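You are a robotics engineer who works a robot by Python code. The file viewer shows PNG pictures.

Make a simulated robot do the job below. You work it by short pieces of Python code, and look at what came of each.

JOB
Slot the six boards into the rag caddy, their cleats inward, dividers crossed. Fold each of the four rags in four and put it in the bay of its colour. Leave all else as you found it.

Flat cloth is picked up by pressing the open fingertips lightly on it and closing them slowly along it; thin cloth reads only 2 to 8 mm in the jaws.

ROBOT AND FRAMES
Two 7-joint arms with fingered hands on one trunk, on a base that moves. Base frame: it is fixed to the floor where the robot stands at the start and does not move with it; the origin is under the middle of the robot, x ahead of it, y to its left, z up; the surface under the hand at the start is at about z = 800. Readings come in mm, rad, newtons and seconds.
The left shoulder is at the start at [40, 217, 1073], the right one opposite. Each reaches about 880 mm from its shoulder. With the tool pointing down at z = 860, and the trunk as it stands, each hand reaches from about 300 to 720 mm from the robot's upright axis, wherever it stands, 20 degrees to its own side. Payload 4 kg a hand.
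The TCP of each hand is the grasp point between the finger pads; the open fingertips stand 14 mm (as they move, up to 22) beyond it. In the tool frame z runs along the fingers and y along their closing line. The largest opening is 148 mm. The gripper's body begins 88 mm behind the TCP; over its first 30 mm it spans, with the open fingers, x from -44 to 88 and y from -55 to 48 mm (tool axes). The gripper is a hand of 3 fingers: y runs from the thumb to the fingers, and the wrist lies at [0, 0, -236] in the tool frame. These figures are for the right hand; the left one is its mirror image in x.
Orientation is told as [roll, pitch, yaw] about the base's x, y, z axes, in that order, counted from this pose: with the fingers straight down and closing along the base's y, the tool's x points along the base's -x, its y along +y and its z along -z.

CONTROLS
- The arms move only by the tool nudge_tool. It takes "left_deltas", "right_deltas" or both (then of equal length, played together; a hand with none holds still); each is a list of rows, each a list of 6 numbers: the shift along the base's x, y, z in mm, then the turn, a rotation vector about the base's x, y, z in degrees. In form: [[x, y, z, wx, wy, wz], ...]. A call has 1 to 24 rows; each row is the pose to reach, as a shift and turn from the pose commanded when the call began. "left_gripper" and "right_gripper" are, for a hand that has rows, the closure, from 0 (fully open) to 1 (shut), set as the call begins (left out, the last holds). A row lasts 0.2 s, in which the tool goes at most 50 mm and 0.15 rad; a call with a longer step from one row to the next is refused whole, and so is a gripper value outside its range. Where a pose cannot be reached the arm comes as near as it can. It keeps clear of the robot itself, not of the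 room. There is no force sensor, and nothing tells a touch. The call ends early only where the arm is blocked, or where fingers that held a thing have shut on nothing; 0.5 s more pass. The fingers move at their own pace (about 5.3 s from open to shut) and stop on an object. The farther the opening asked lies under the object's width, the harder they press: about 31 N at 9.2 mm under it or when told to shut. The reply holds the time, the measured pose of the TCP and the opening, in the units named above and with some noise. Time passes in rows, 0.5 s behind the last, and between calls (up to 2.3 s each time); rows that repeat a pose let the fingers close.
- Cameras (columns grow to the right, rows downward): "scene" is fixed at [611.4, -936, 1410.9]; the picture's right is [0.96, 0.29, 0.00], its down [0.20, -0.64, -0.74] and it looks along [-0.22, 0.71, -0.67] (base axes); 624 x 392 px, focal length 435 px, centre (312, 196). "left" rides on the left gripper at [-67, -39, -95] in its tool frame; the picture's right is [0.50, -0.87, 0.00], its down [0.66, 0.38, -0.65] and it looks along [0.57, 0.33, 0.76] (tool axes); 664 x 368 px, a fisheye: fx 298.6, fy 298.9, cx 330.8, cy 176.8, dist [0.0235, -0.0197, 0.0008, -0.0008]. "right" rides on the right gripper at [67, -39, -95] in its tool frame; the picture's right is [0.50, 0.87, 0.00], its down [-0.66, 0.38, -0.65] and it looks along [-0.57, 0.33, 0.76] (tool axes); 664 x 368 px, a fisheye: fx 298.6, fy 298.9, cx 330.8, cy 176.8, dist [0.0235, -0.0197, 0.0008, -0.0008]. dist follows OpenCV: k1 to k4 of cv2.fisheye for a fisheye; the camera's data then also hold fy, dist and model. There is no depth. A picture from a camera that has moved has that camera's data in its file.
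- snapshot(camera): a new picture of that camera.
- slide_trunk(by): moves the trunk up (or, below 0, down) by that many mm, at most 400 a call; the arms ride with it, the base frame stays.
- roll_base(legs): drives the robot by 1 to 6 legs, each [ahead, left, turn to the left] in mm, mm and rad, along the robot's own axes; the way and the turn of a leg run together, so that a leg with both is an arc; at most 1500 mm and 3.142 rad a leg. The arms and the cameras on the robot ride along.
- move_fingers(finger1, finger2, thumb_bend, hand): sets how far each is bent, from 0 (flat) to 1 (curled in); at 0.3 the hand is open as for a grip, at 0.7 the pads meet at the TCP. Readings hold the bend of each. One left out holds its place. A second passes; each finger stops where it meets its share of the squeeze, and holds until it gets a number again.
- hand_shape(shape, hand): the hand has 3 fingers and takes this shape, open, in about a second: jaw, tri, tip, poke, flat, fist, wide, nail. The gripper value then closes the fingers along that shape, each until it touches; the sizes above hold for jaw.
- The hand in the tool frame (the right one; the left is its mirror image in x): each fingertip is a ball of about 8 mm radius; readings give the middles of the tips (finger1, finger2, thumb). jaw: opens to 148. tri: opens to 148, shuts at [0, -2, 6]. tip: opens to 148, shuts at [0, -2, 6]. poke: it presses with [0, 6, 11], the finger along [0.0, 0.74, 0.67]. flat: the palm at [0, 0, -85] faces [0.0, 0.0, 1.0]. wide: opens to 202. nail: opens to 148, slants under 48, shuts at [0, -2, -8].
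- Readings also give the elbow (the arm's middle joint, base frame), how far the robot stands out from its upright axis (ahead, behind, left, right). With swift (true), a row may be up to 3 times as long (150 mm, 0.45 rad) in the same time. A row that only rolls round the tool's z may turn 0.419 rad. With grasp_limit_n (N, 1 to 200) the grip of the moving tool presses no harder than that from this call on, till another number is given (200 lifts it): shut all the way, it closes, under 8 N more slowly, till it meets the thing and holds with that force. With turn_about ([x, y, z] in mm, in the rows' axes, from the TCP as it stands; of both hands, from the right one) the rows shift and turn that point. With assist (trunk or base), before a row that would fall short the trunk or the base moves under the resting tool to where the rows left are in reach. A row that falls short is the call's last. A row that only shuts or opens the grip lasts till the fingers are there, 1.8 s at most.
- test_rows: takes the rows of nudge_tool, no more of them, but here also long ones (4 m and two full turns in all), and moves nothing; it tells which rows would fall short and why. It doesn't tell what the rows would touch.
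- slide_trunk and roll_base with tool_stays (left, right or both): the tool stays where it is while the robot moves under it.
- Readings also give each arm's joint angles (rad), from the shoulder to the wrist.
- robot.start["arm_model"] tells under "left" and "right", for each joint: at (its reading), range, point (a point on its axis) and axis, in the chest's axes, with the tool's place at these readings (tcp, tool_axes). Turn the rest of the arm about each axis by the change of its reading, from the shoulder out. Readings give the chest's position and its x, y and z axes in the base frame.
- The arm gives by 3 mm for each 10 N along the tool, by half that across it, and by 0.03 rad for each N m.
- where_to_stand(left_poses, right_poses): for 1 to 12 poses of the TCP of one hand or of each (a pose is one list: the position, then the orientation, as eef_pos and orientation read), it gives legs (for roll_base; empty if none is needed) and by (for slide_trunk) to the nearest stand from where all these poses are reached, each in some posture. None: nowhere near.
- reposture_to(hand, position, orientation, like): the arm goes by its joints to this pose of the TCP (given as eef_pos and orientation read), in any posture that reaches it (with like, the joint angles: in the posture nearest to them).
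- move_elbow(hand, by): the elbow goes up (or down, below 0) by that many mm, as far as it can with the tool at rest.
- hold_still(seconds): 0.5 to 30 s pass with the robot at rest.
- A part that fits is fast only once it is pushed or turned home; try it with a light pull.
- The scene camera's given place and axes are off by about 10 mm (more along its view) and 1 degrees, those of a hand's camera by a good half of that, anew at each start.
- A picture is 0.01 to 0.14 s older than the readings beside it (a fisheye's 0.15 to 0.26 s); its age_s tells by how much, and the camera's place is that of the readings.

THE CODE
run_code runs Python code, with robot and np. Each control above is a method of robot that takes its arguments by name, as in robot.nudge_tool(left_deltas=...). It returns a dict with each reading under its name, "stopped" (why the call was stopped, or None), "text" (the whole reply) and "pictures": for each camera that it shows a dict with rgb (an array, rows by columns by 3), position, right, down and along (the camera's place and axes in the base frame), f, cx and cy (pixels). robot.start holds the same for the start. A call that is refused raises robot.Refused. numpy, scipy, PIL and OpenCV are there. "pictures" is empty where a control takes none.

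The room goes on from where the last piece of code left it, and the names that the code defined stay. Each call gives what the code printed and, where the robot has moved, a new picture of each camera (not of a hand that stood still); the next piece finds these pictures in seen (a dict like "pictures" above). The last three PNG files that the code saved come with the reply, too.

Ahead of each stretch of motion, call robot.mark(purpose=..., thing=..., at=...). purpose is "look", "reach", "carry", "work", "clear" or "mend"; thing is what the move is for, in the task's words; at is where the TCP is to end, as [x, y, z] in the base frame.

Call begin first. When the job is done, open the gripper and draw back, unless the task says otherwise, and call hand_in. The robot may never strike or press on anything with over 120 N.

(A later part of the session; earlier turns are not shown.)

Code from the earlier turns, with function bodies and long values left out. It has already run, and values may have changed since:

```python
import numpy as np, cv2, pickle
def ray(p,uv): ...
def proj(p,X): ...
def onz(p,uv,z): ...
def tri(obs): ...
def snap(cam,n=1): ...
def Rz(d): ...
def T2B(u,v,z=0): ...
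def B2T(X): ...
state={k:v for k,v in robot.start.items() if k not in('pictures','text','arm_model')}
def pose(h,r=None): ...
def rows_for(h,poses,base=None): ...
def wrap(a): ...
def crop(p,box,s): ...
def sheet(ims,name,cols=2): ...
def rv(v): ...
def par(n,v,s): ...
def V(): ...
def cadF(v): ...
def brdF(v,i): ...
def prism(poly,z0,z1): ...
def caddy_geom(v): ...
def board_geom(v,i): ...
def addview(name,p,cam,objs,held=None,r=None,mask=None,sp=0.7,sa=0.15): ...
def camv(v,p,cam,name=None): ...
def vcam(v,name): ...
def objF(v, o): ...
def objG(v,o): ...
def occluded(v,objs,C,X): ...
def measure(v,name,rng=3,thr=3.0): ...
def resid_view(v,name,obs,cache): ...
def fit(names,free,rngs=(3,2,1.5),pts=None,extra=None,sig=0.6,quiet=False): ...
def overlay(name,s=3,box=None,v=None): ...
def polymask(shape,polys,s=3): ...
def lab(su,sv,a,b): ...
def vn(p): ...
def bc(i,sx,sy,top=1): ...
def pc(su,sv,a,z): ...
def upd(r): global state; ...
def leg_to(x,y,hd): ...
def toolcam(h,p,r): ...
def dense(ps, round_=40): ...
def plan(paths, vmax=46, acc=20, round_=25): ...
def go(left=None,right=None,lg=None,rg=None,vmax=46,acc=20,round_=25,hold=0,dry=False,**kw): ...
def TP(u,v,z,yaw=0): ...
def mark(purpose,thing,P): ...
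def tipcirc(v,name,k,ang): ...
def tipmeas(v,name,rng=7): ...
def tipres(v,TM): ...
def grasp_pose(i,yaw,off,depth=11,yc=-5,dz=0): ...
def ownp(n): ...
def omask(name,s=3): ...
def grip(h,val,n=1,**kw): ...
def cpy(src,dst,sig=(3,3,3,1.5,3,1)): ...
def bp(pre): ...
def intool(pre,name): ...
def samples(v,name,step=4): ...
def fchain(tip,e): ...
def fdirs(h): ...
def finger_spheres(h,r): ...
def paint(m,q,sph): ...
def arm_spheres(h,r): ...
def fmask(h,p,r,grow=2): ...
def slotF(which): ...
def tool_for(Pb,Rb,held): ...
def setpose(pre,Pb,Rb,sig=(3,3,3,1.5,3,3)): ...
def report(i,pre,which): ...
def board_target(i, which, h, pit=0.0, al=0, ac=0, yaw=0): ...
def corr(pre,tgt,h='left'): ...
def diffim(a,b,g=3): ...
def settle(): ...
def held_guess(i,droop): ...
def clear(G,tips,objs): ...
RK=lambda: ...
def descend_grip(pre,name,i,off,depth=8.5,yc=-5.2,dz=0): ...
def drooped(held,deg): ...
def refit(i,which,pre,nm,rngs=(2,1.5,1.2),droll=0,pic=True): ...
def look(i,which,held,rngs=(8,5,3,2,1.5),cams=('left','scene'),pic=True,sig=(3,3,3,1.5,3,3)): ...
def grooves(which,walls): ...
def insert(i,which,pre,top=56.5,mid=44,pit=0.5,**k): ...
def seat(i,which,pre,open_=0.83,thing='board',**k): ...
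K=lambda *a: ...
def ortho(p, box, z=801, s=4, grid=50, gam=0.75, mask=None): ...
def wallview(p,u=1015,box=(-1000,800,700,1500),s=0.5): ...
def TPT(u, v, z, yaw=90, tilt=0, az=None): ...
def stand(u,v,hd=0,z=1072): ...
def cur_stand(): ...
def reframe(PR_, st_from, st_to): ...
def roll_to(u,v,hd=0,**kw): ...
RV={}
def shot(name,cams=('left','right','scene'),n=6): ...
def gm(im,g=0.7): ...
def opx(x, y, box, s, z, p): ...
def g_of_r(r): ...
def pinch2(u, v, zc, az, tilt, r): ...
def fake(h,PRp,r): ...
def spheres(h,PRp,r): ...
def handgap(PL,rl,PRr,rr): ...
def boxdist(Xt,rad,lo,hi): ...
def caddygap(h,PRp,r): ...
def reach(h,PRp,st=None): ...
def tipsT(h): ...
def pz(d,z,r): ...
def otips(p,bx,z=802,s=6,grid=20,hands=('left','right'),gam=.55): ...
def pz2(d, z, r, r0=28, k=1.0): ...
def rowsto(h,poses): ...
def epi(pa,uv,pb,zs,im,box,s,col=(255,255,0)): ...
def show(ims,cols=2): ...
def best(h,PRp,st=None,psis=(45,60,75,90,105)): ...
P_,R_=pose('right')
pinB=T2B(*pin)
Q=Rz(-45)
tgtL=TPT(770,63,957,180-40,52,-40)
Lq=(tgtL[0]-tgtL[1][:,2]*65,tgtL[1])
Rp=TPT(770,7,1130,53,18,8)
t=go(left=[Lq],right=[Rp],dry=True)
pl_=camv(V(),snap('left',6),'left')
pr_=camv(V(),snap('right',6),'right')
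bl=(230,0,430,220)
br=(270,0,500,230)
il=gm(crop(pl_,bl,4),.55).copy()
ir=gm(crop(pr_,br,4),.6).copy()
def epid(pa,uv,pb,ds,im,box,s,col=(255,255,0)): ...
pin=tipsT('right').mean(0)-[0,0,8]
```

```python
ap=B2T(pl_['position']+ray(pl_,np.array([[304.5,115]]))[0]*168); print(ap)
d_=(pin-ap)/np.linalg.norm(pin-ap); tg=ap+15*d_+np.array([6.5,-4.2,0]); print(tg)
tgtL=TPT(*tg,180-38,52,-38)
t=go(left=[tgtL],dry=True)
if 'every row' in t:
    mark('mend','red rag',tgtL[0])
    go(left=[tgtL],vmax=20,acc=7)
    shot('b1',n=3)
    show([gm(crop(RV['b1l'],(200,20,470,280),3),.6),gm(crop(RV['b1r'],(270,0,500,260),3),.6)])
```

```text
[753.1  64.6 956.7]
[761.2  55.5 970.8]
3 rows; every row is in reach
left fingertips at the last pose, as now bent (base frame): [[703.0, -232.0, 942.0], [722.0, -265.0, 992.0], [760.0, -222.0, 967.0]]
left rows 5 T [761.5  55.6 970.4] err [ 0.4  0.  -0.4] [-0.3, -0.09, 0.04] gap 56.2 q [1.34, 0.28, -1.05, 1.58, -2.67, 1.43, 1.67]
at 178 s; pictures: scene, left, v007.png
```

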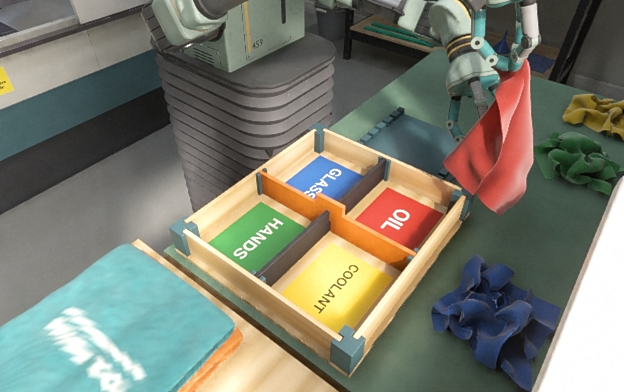

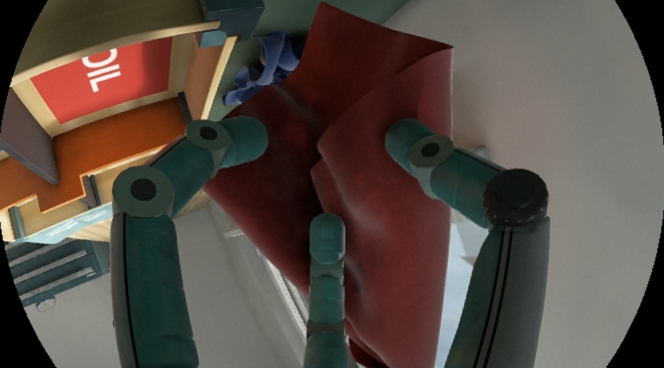

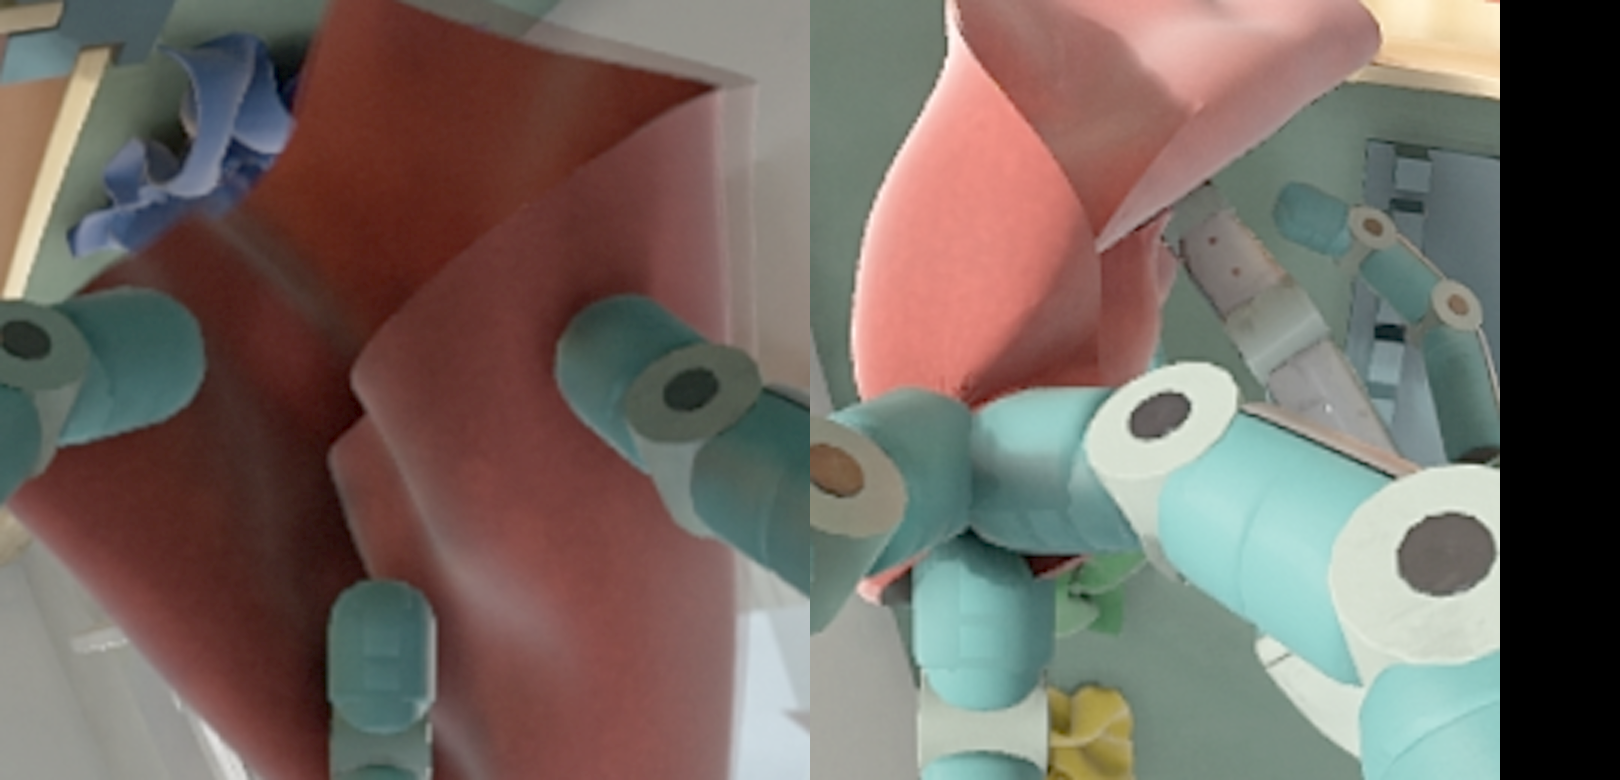

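```python
p2=camv(V(),snap('left',3),'left'); pr2=camv(V(),snap('right',3),'right')
P_,R_=pose('left')
for a_,b_ in (((304.5,115),(317.3,145)),((281,135.5),(310,171.7))):
    X,e=tri([(pl_,np.array(a_)),(p2,np.array(b_))]); print(B2T(X),e,'tool',(X-P_)@R_)
br=(330,30,460,160); ir=gm(crop(pr2,br,7),.6).copy()
epid(p2,(317.3,145),pr2,range(100,170,10),ir,br,7,(0,255,255)); epid(p2,(310,171.7),pr2,range(100,180,10),ir,br,7)
for d in range(100,170,10): print(d,((p2['position']+ray(p2,np.array([[317.3,145]]))[0]*d)-P_)@R_)
show([gm(crop(p2,(230,80,430,280),4),.5),ir])
```

```text
[755.1  65.9 955.9] [4.6, 6.8] tool [-18.4  -4.2  -0.1]
[725.   99.7 968.6] [15.7, 27.6] tool [-35.6 -12.3 -43.1]
100 [-25.2 -11.1 -10.3]
110 [-20.4  -7.8  -2.1]
120 [-15.7  -4.5   6.1]
130 [-10.9  -1.2  14.2]
140 [-6.2  2.  22.4]
150 [-1.4  5.3 30.6]
160 [ 3.3  8.6 38.7]
at 178 s; pictures: v008.png
```

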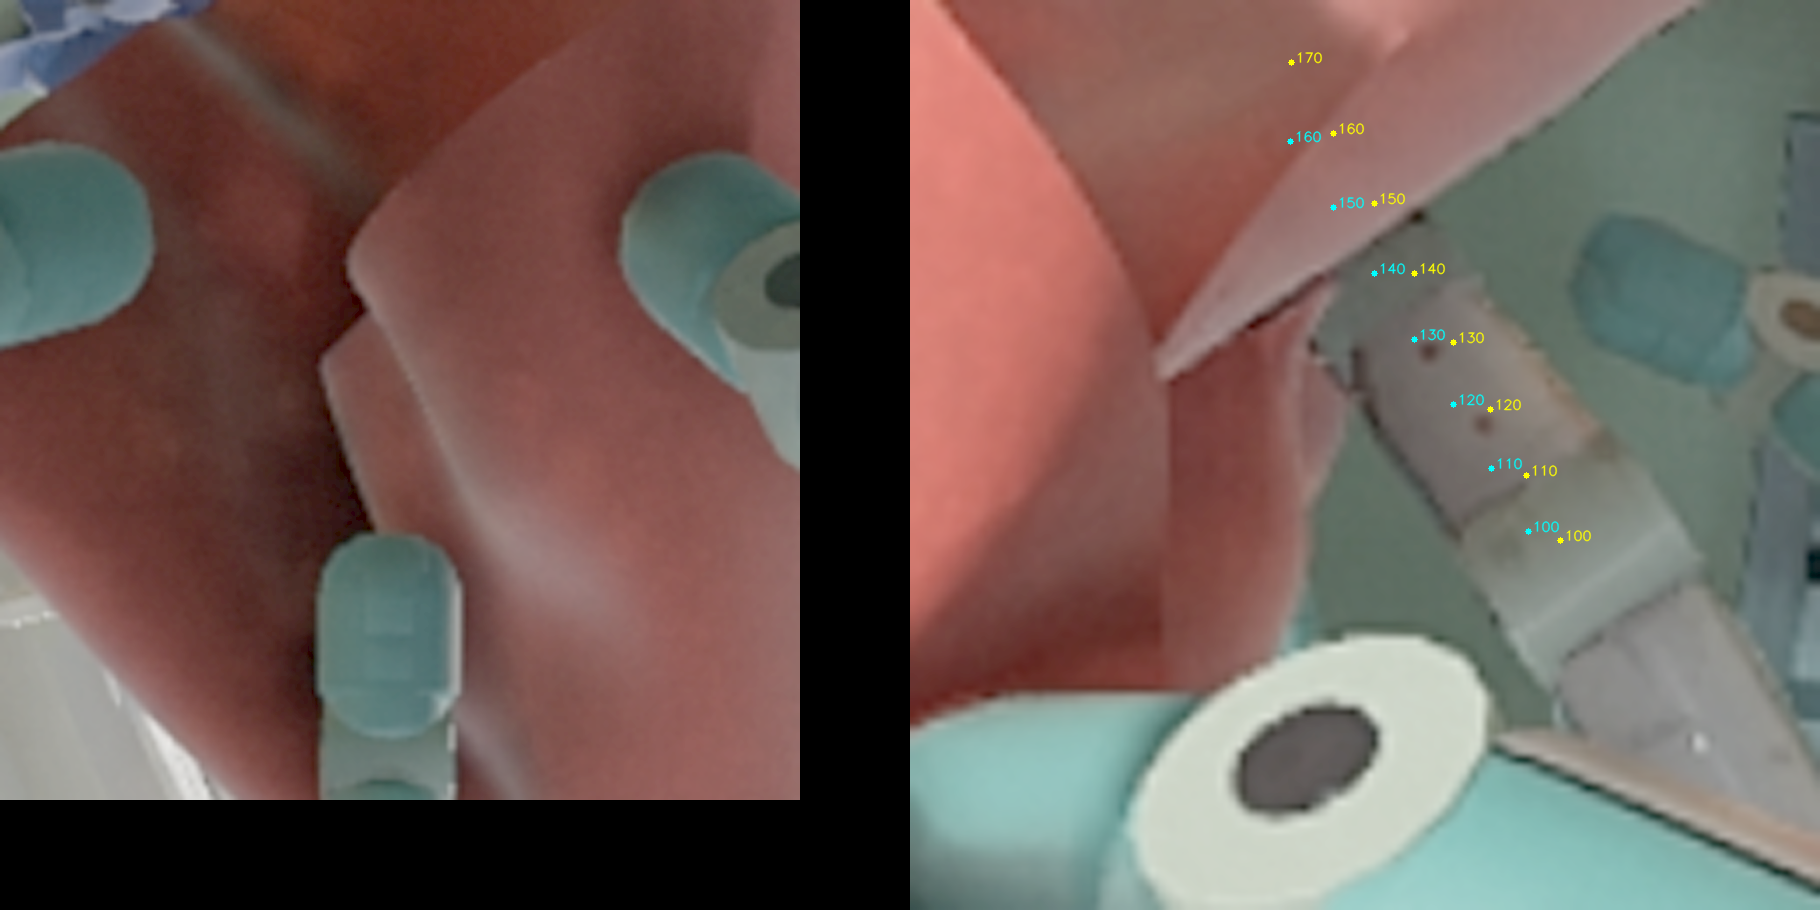

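```python
P_,R_=pose('left')
mark('mend','red rag',P_+R_[:,2]*9)
ps=[(P_+R_[:,2]*d,R_) for d in (1,2,3.5,5,6.5,8,9,9.3,9.5,9.6)]
r=upd(robot.nudge_tool(left_deltas=rows_for('left',ps),left_gripper=1.0))
print(state['left_finger_gap'],state['left_fingertips'],state['left_bend'])
shot('b2',n=2)
show([gm(crop(RV['b2l'],(200,20,470,280),3),.55),gm(crop(RV['b2r'],(270,0,500,260),3),.6)])
```

```text
0.0 [[-5.6, 3.6, 7.9], [4.4, 4.1, 7.2], [-0.5, -12.1, 8.3]] [0.69, 0.7, 0.7]
at 182 s; pictures: scene, left, v009.png
```

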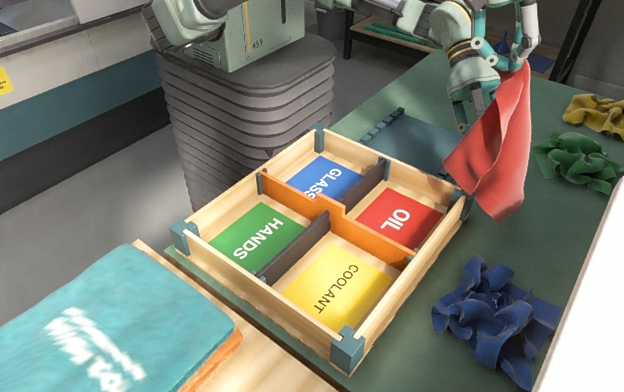

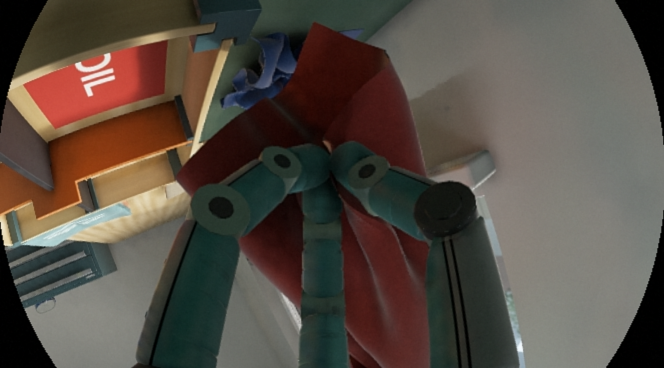

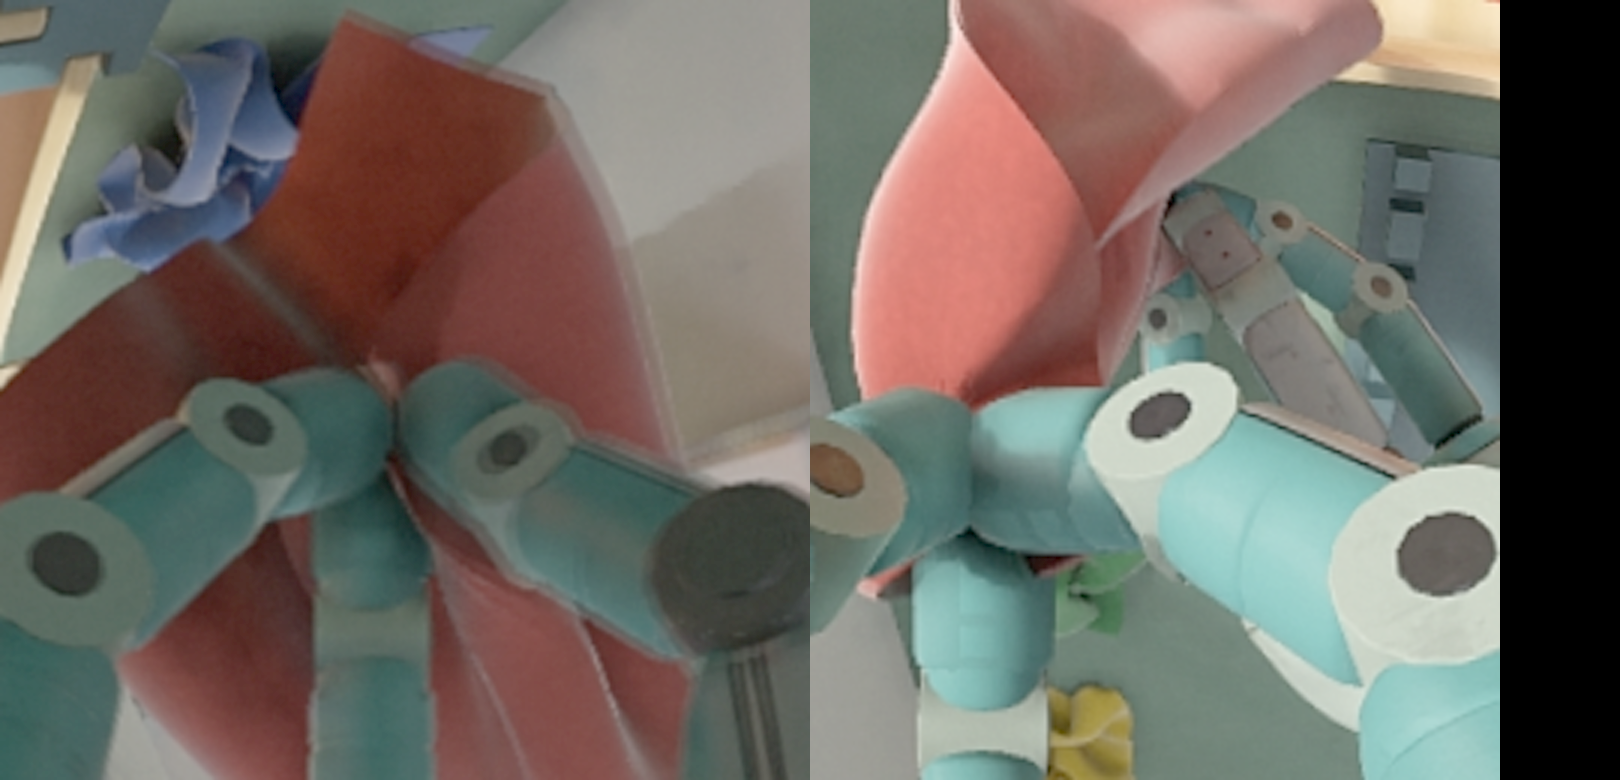

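```python
Lw=[TPT(766,112,1000,122,42,-42),TPT(768,160,1065,100,28,-30),TPT(768,172,1128,85,18,-10)]
Rw=[TPT(770,7,1130,68,18,8),TPT(770,7,1130,83,18,8),TPT(770,7,1130,95,18,8)]
print([round(handgap(a,9,b,9)) for a,b in zip(Lw,Rw)],[round(np.linalg.norm(a[0]-b[0])) for a,b in zip(Lw,Rw)])
t=go(left=Lw,right=Rw,dry=True)
if 'every row' in t:
    mark('mend','red rag',Lw[-1][0])
    go(left=Lw,right=Rw,vmax=22,acc=6)
    settle(); print(state['left_fingertips'],state['right_fingertips'])
    shot('b3',n=1)
    show([gm(crop(RV['b3l'],(150,0,550,368),2),.6),gm(crop(RV['b3r'],(100,0,500,368),2),.6),gm(crop(RV['b3s'],(420,0,624,230),4),.7)])
```

```text
[88, 79, 72] [167, 166, 165]
11 rows; every row is in reach
left fingertips at the last pose, as now bent (base frame): [[779.0, -125.0, 1120.0], [774.0, -132.0, 1120.0], [787.0, -136.0, 1124.0]]
right fingertips at the last pose, as now bent (base frame): [[713.0, -289.0, 1129.0], [714.0, -275.0, 1127.0], [724.0, -286.0, 1131.0]]
left rows 22 T [ 768.4  172.8 1127.8] err [ 0.6  0.6 -0.2] [-0.08, -0.02, 0.19] gap 0.0 q [2.05, 0.02, -1.61, 0.54, -2.1, 2.06, -0.24]
right rows 22 T [ 770.     6.7 1130.4] err [-0.1 -0.3  0.4] [0.19, -0.31, -0.18] gap 15.4 q [2.1, 0.06, -1.82, 0.56, -1.86, 1.96, -0.24]
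[[-5.2, 2.9, 6.9], [3.9, 5.4, 7.0], [-0.3, -9.7, 7.1]] [[5.5, 1.2, 2.1], [-9.0, 4.3, 2.0], [-0.3, -7.8, 2.1]]
at 189 s; pictures: scene, right, left, v010.png
```

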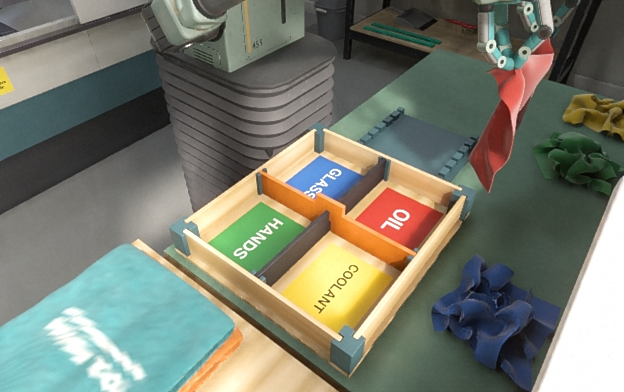

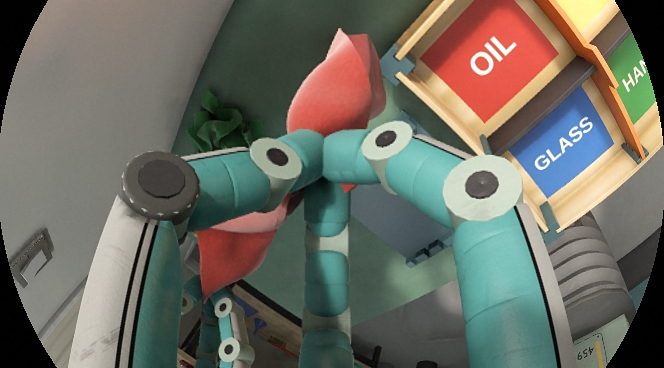

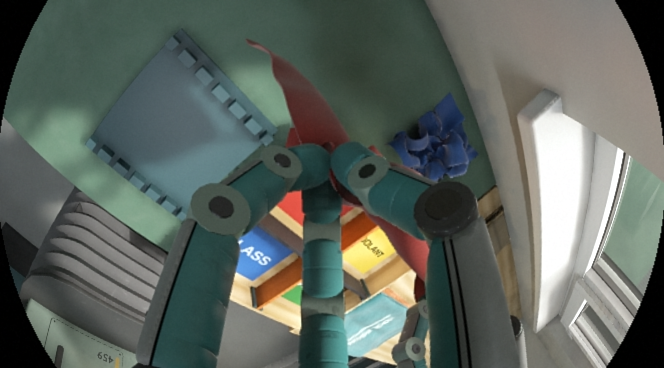

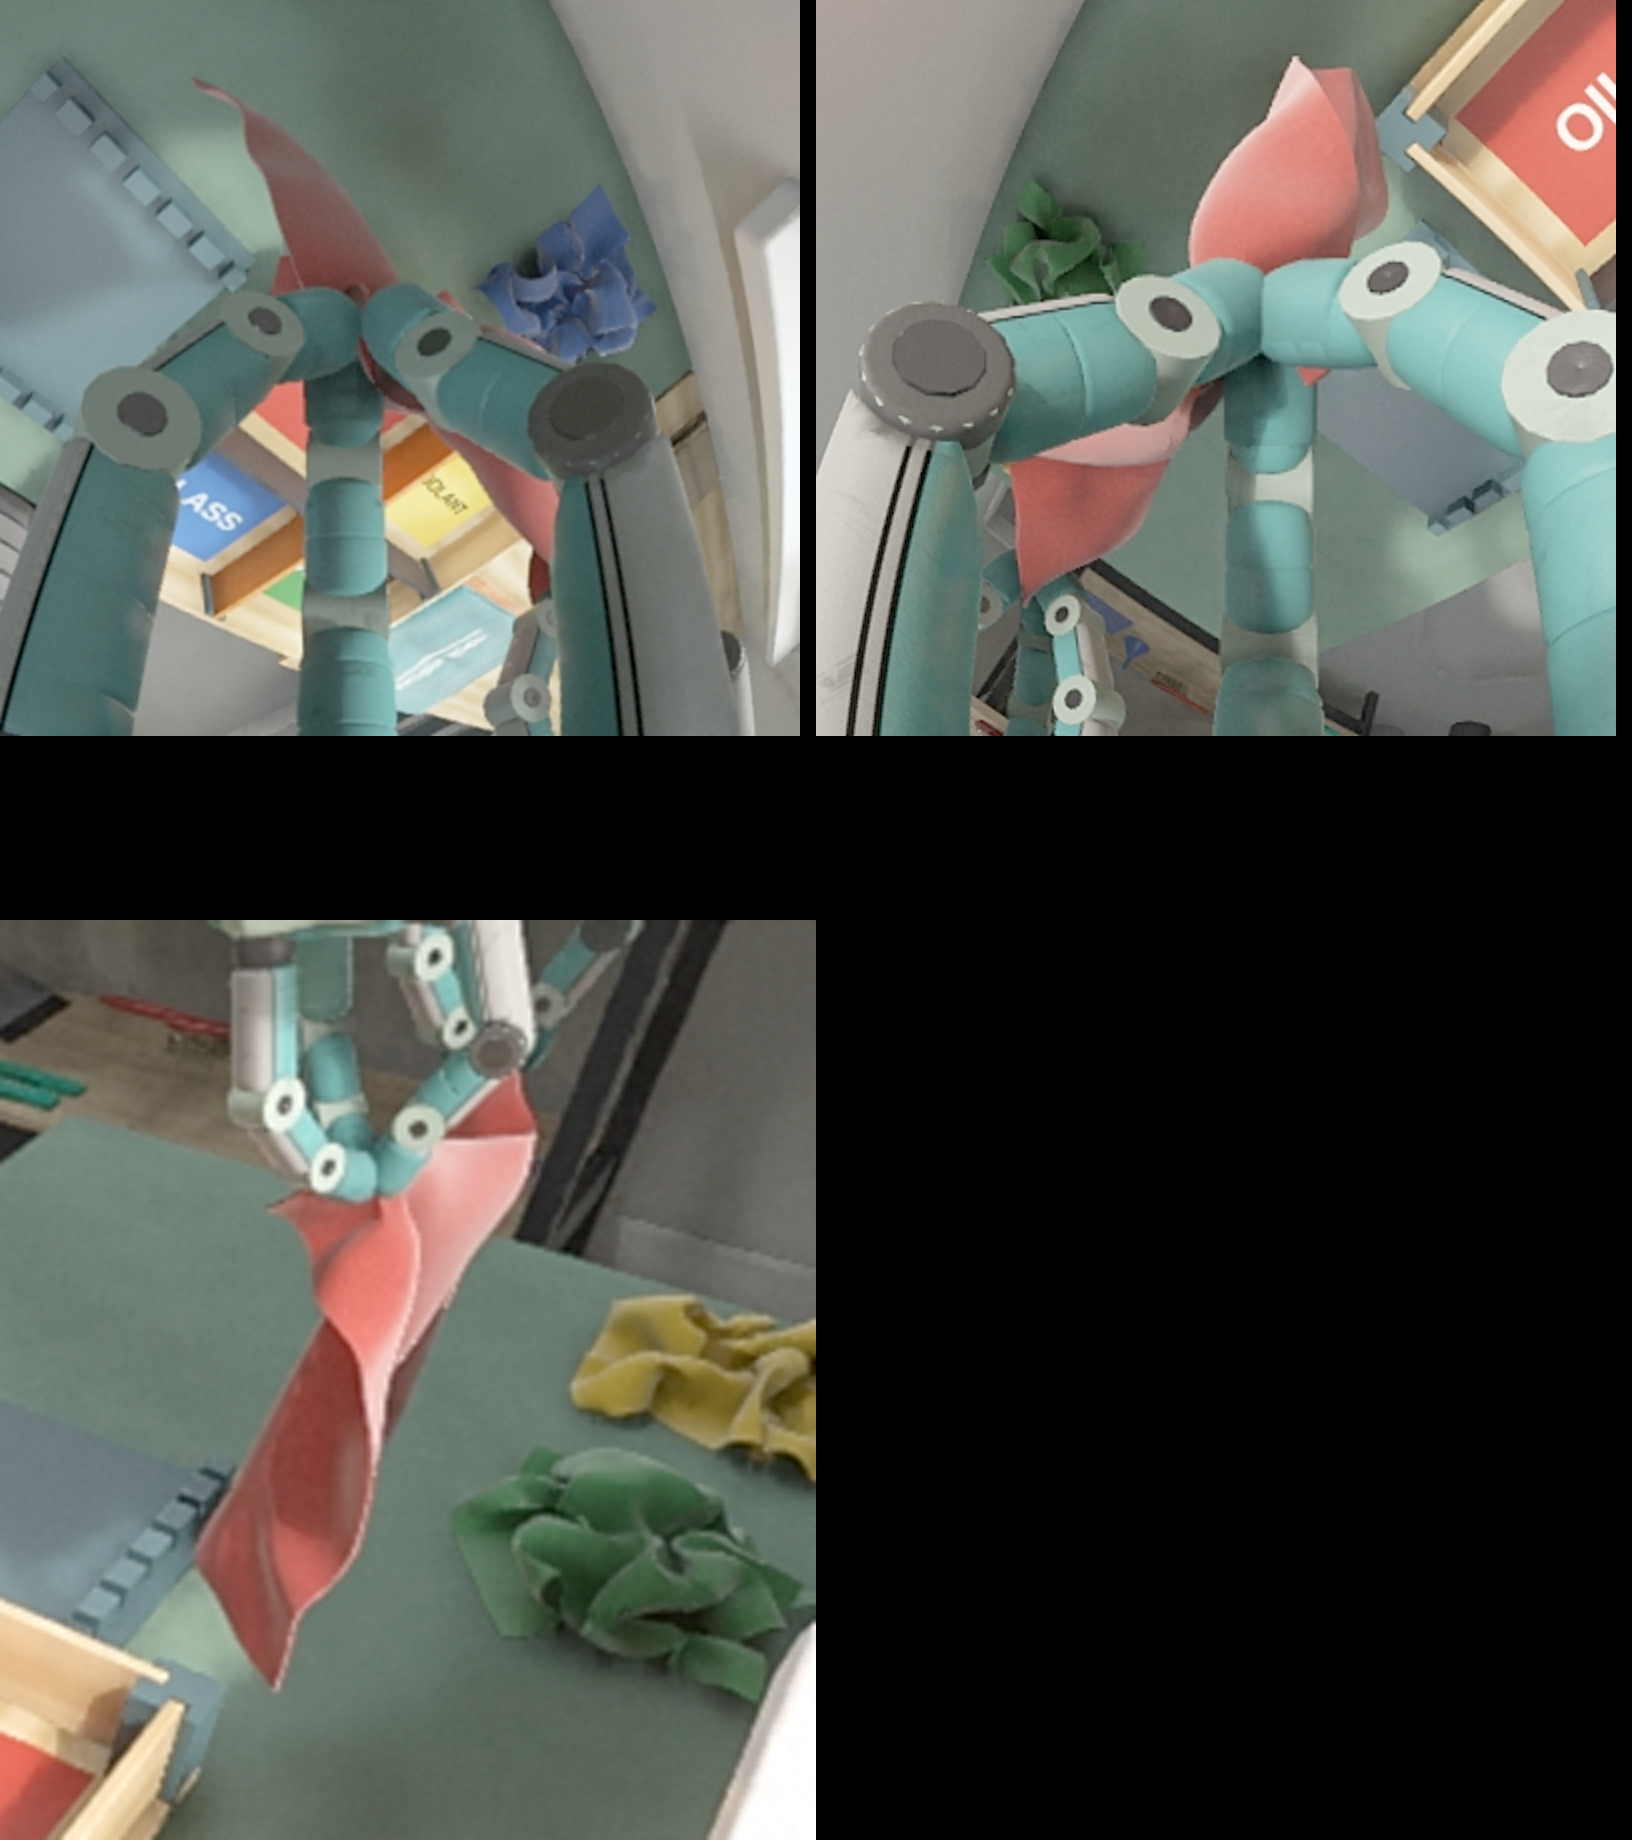

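```python
X,e=tri([(RV['b3s'],np.array([488.3,192.])),(RV['b3r'],np.array([340.5,28.5]))]); print('C4?',B2T(X),e)
X,e=tri([(RV['b3s'],np.array([488.3,192.])),(RV['b3r'],np.array([368,35.]))]); print('C4?',B2T(X),e)
for z in (860,880,900): print(z,B2T(onz(RV['b3l'],np.array([[246.5,40]]),z)),B2T(onz(RV['b3s'],np.array([[488.3,192]]),z)))
mark('carry','red rag',T2B(768,440,1130))
roll_to(92,455)
print(B2T(state['left_eef_pos']),B2T(state['right_eef_pos']),state['left_fingertips'])
```

```text
C4? [820.5  11.  898.1] [9.4, 14.7]
C4? [807.5   3.8 896.5] [0.4, 0.7]
860 [[766.7 210.7 860. ]] [[799.3  49.5 860. ]]
880 [[767.9 212.6 880. ]] [[803.4  24.3 880. ]]
900 [[769.1 214.6 900. ]] [[807.5  -0.9 900. ]]
base T [ 91.8 452.4] hd 0.1 chest z 1071.5
[ 763.9  525.5 1127.7] [ 767.2  359.3 1129.9] [[-5.2, 2.9, 6.9], [3.9, 5.4, 7.0], [-0.3, -9.7, 7.1]]
at 192 s; pictures: scene, right, left
```

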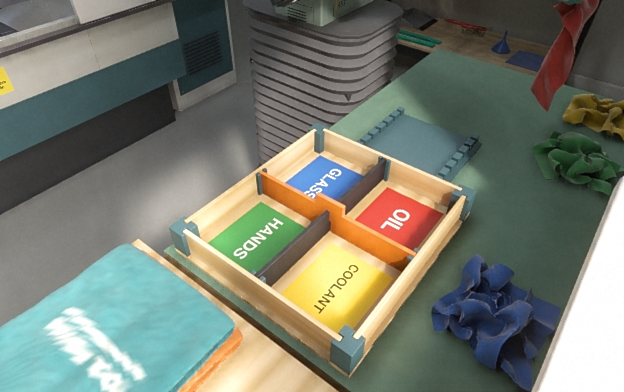

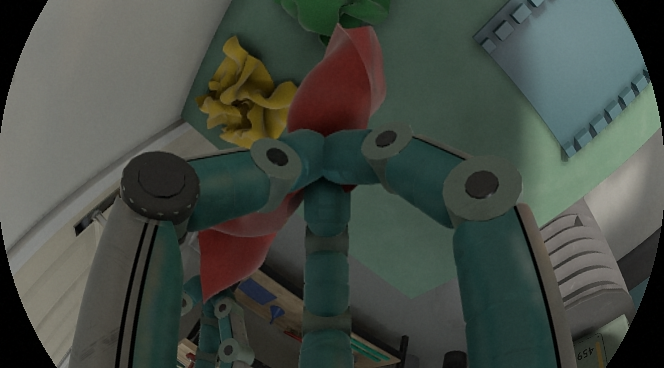

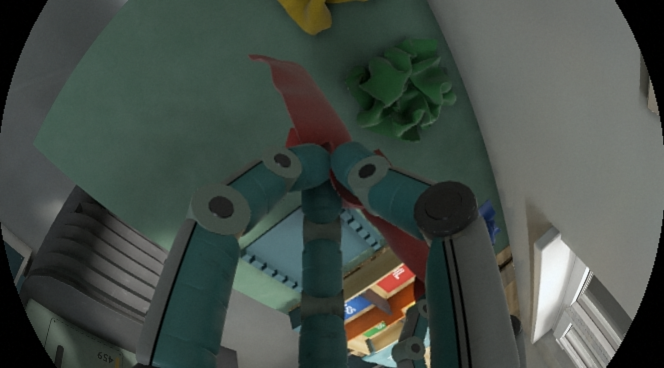

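```python
def both(u,z,vc,sp,tl=22,azl=-8,azr=10,dzl=0,dul=0):
    return TPT(u+dul,vc+sp/2,z+dzl,90+azl,tl),TPT(u,vc-sp/2,z,90+azr,tl)
VC=448
a,b=both(525,1060,VC,186)
t=go(left=[a],right=[b],dry=True)
if 'every row' in t:
    mark('carry','red rag',a[0])
    go(left=[a],right=[b],vmax=28,acc=5)
    settle(); print(state['left_fingertips'],state['right_fingertips'])
    shot('b4',n=1)
    show([gm(crop(RV['b4l'],(150,0,550,368),2),.6),gm(crop(RV['b4r'],(100,0,500,368),2),.6),gm(crop(RV['b4s'],(380,0,560,140),5),.7)])
```

```text
7 rows; every row is in reach
left fingertips at the last pose, as now bent (base frame): [[693.0, 309.0, 1053.0], [687.0, 302.0, 1052.0], [701.0, 297.0, 1058.0]]
right fingertips at the last pose, as now bent (base frame): [[619.0, 126.0, 1059.0], [620.0, 141.0, 1057.0], [629.0, 130.0, 1061.0]]
left rows 14 T [ 525.   541.8 1060. ] err [0.3 0.8 0. ] [0.1, -0.06, 0.02] gap 0.0 q [2.0, 0.52, -1.35, 2.08, -2.14, 2.12, 0.72]
right rows 14 T [ 524.9  356.2 1060.3] err [0.4 1.1 0.3] [0.2, 0.13, -0.04] gap 15.1 q [2.18, 0.57, -1.57, 2.09, -1.92, 1.83, 0.78]
[[-5.2, 2.9, 6.9], [3.9, 5.4, 7.0], [-0.3, -9.7, 7.1]] [[5.5, 1.2, 2.1], [-9.0, 4.3, 2.0], [-0.3, -7.8, 2.1]]
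at 200 s; pictures: scene, right, left, v011.png
```

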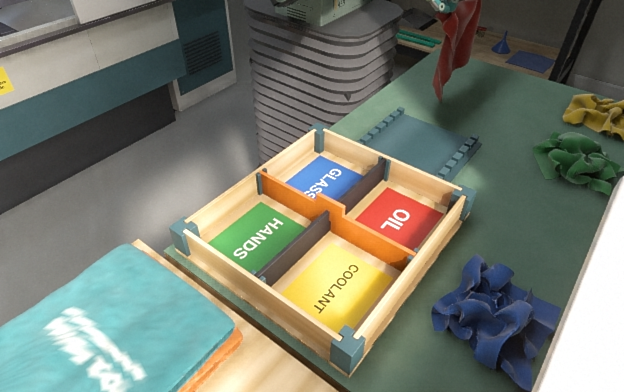

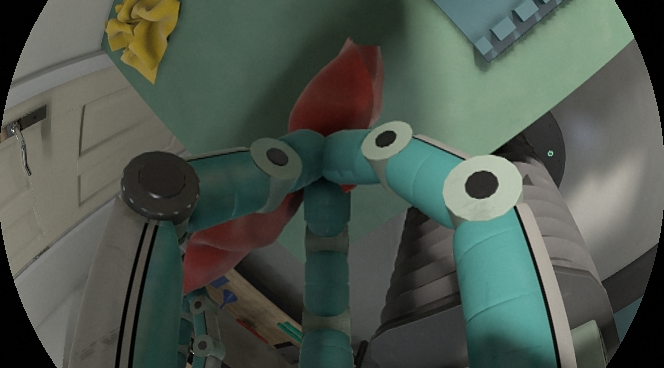

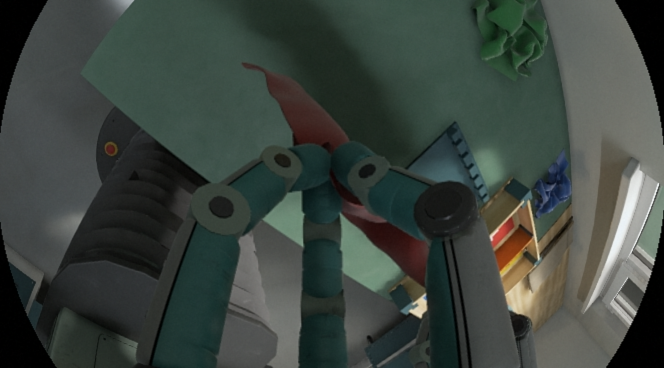

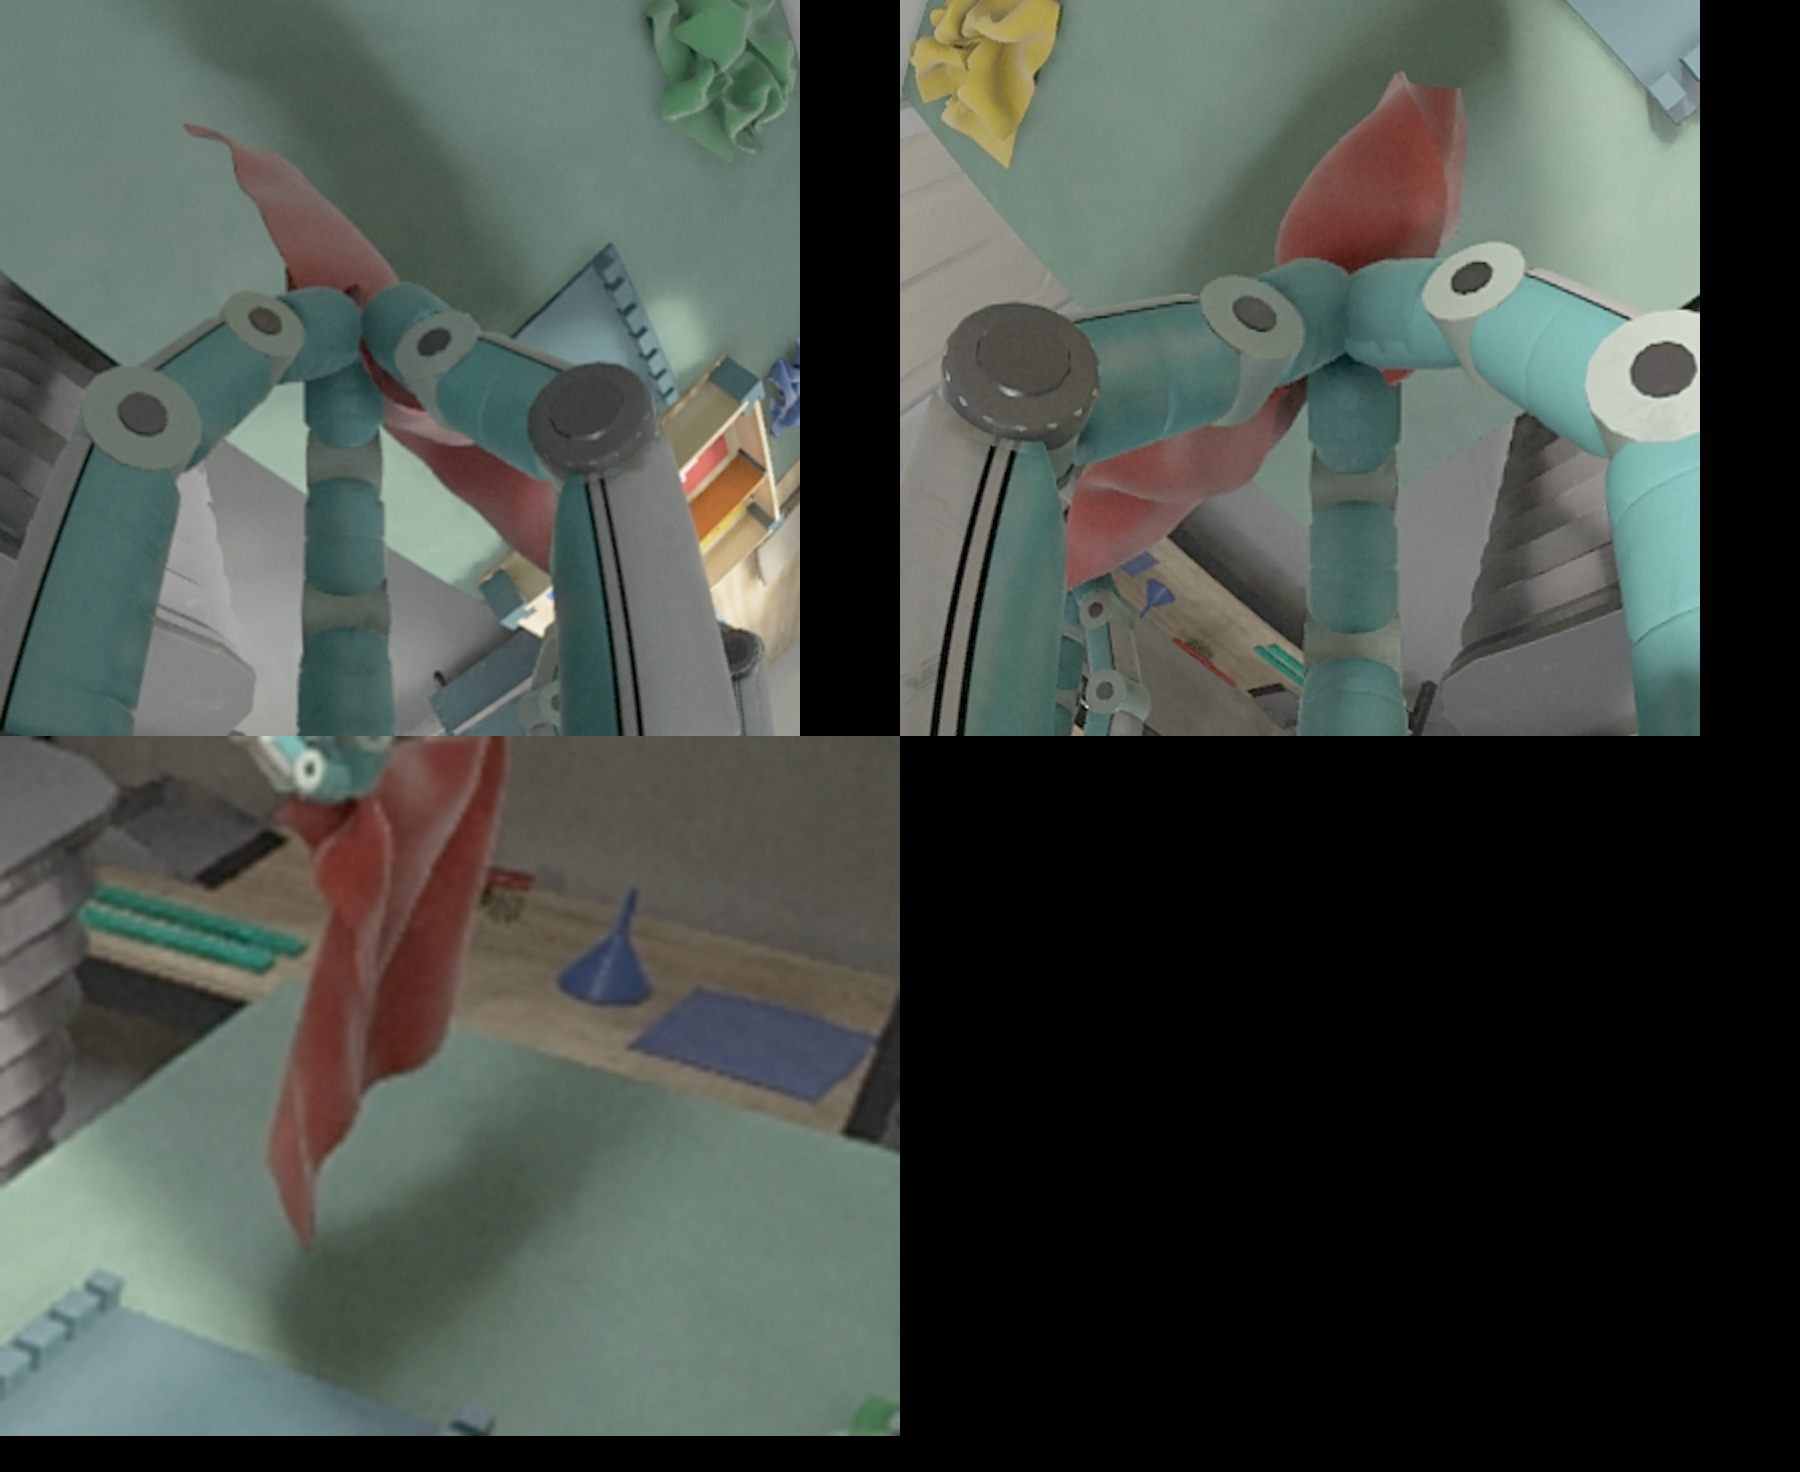

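```python
X,e=tri([(RV['b4s'],np.array([380+308/5-.5,(1248-736)/5-.5])),(RV['b4r'],np.array([100+(1460-900)/2,88/2]))]); print('C4',B2T(X),e)
X,e=tri([(RV['b4s'],np.array([380+442/5-.5,(1060-736)/5-.5])),(RV['b4l'],np.array([150+184/2,126/2]))]); print('C3',B2T(X),e)
W_=[both(552,1032,VC,192),both(690,918,VC,197)]
t=go(left=[w_[0] for w_ in W_],right=[w_[1] for w_ in W_],dry=True)
if 'every row' in t:
    mark('work','red rag',W_[-1][0][0])
    go(left=[w_[0] for w_ in W_],right=[w_[1] for w_ in W_],vmax=20,acc=7,round_=12)
    settle(); print(state['left_fingertips'],state['right_fingertips'])
    shot('b5',n=1)
    bx=(480,760,290,620)
    show([gm(crop(RV['b5l'],(100,0,550,368),2),.6),gm(crop(RV['b5r'],(100,0,550,368),2),.6),gm(crop(RV['b5s'],(400,10,560,140),5),.7)])
    show([ortho(RV['b5l'],bx,s=2.8,gam=.6),ortho(RV['b5r'],bx,s=2.8,gam=.6)])
```

```text
C4 [562.6 353.3 829.5] [0.0, 0.0]
C3 [530.5 576.1 842.3] [2.2, 5.9]
7 rows; every row is in reach
left fingertips at the last pose, as now bent (base frame): [[848.0, 251.0, 911.0], [842.0, 244.0, 910.0], [856.0, 239.0, 915.0]]
right fingertips at the last pose, as now bent (base frame): [[769.0, 58.0, 916.0], [770.0, 73.0, 914.0], [779.0, 62.0, 919.0]]
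left rows 13 T [689.7 545.7 917.9] err [-0.6 -0.6 -0.1] [0.1, -0.06, 0.02] gap 0.0 q [1.69, 0.46, -1.53, 1.65, -2.35, 1.76, 0.52]
right rows 13 T [690.4 349.5 918. ] err [ 0.3 -0.2  0. ] [-0.3, -0.05, -0.04] gap 15.1 q [1.83, 0.48, -1.75, 1.66, -2.14, 1.54, 0.59]
[[-5.2, 2.9, 6.9], [3.9, 5.4, 7.0], [-0.3, -9.7, 7.1]] [[5.5, 1.2, 2.1], [-9.0, 4.3, 2.0], [-0.3, -7.8, 2.1]]
at 205 s; pictures: scene, right, left, v012.png, v013.png
```

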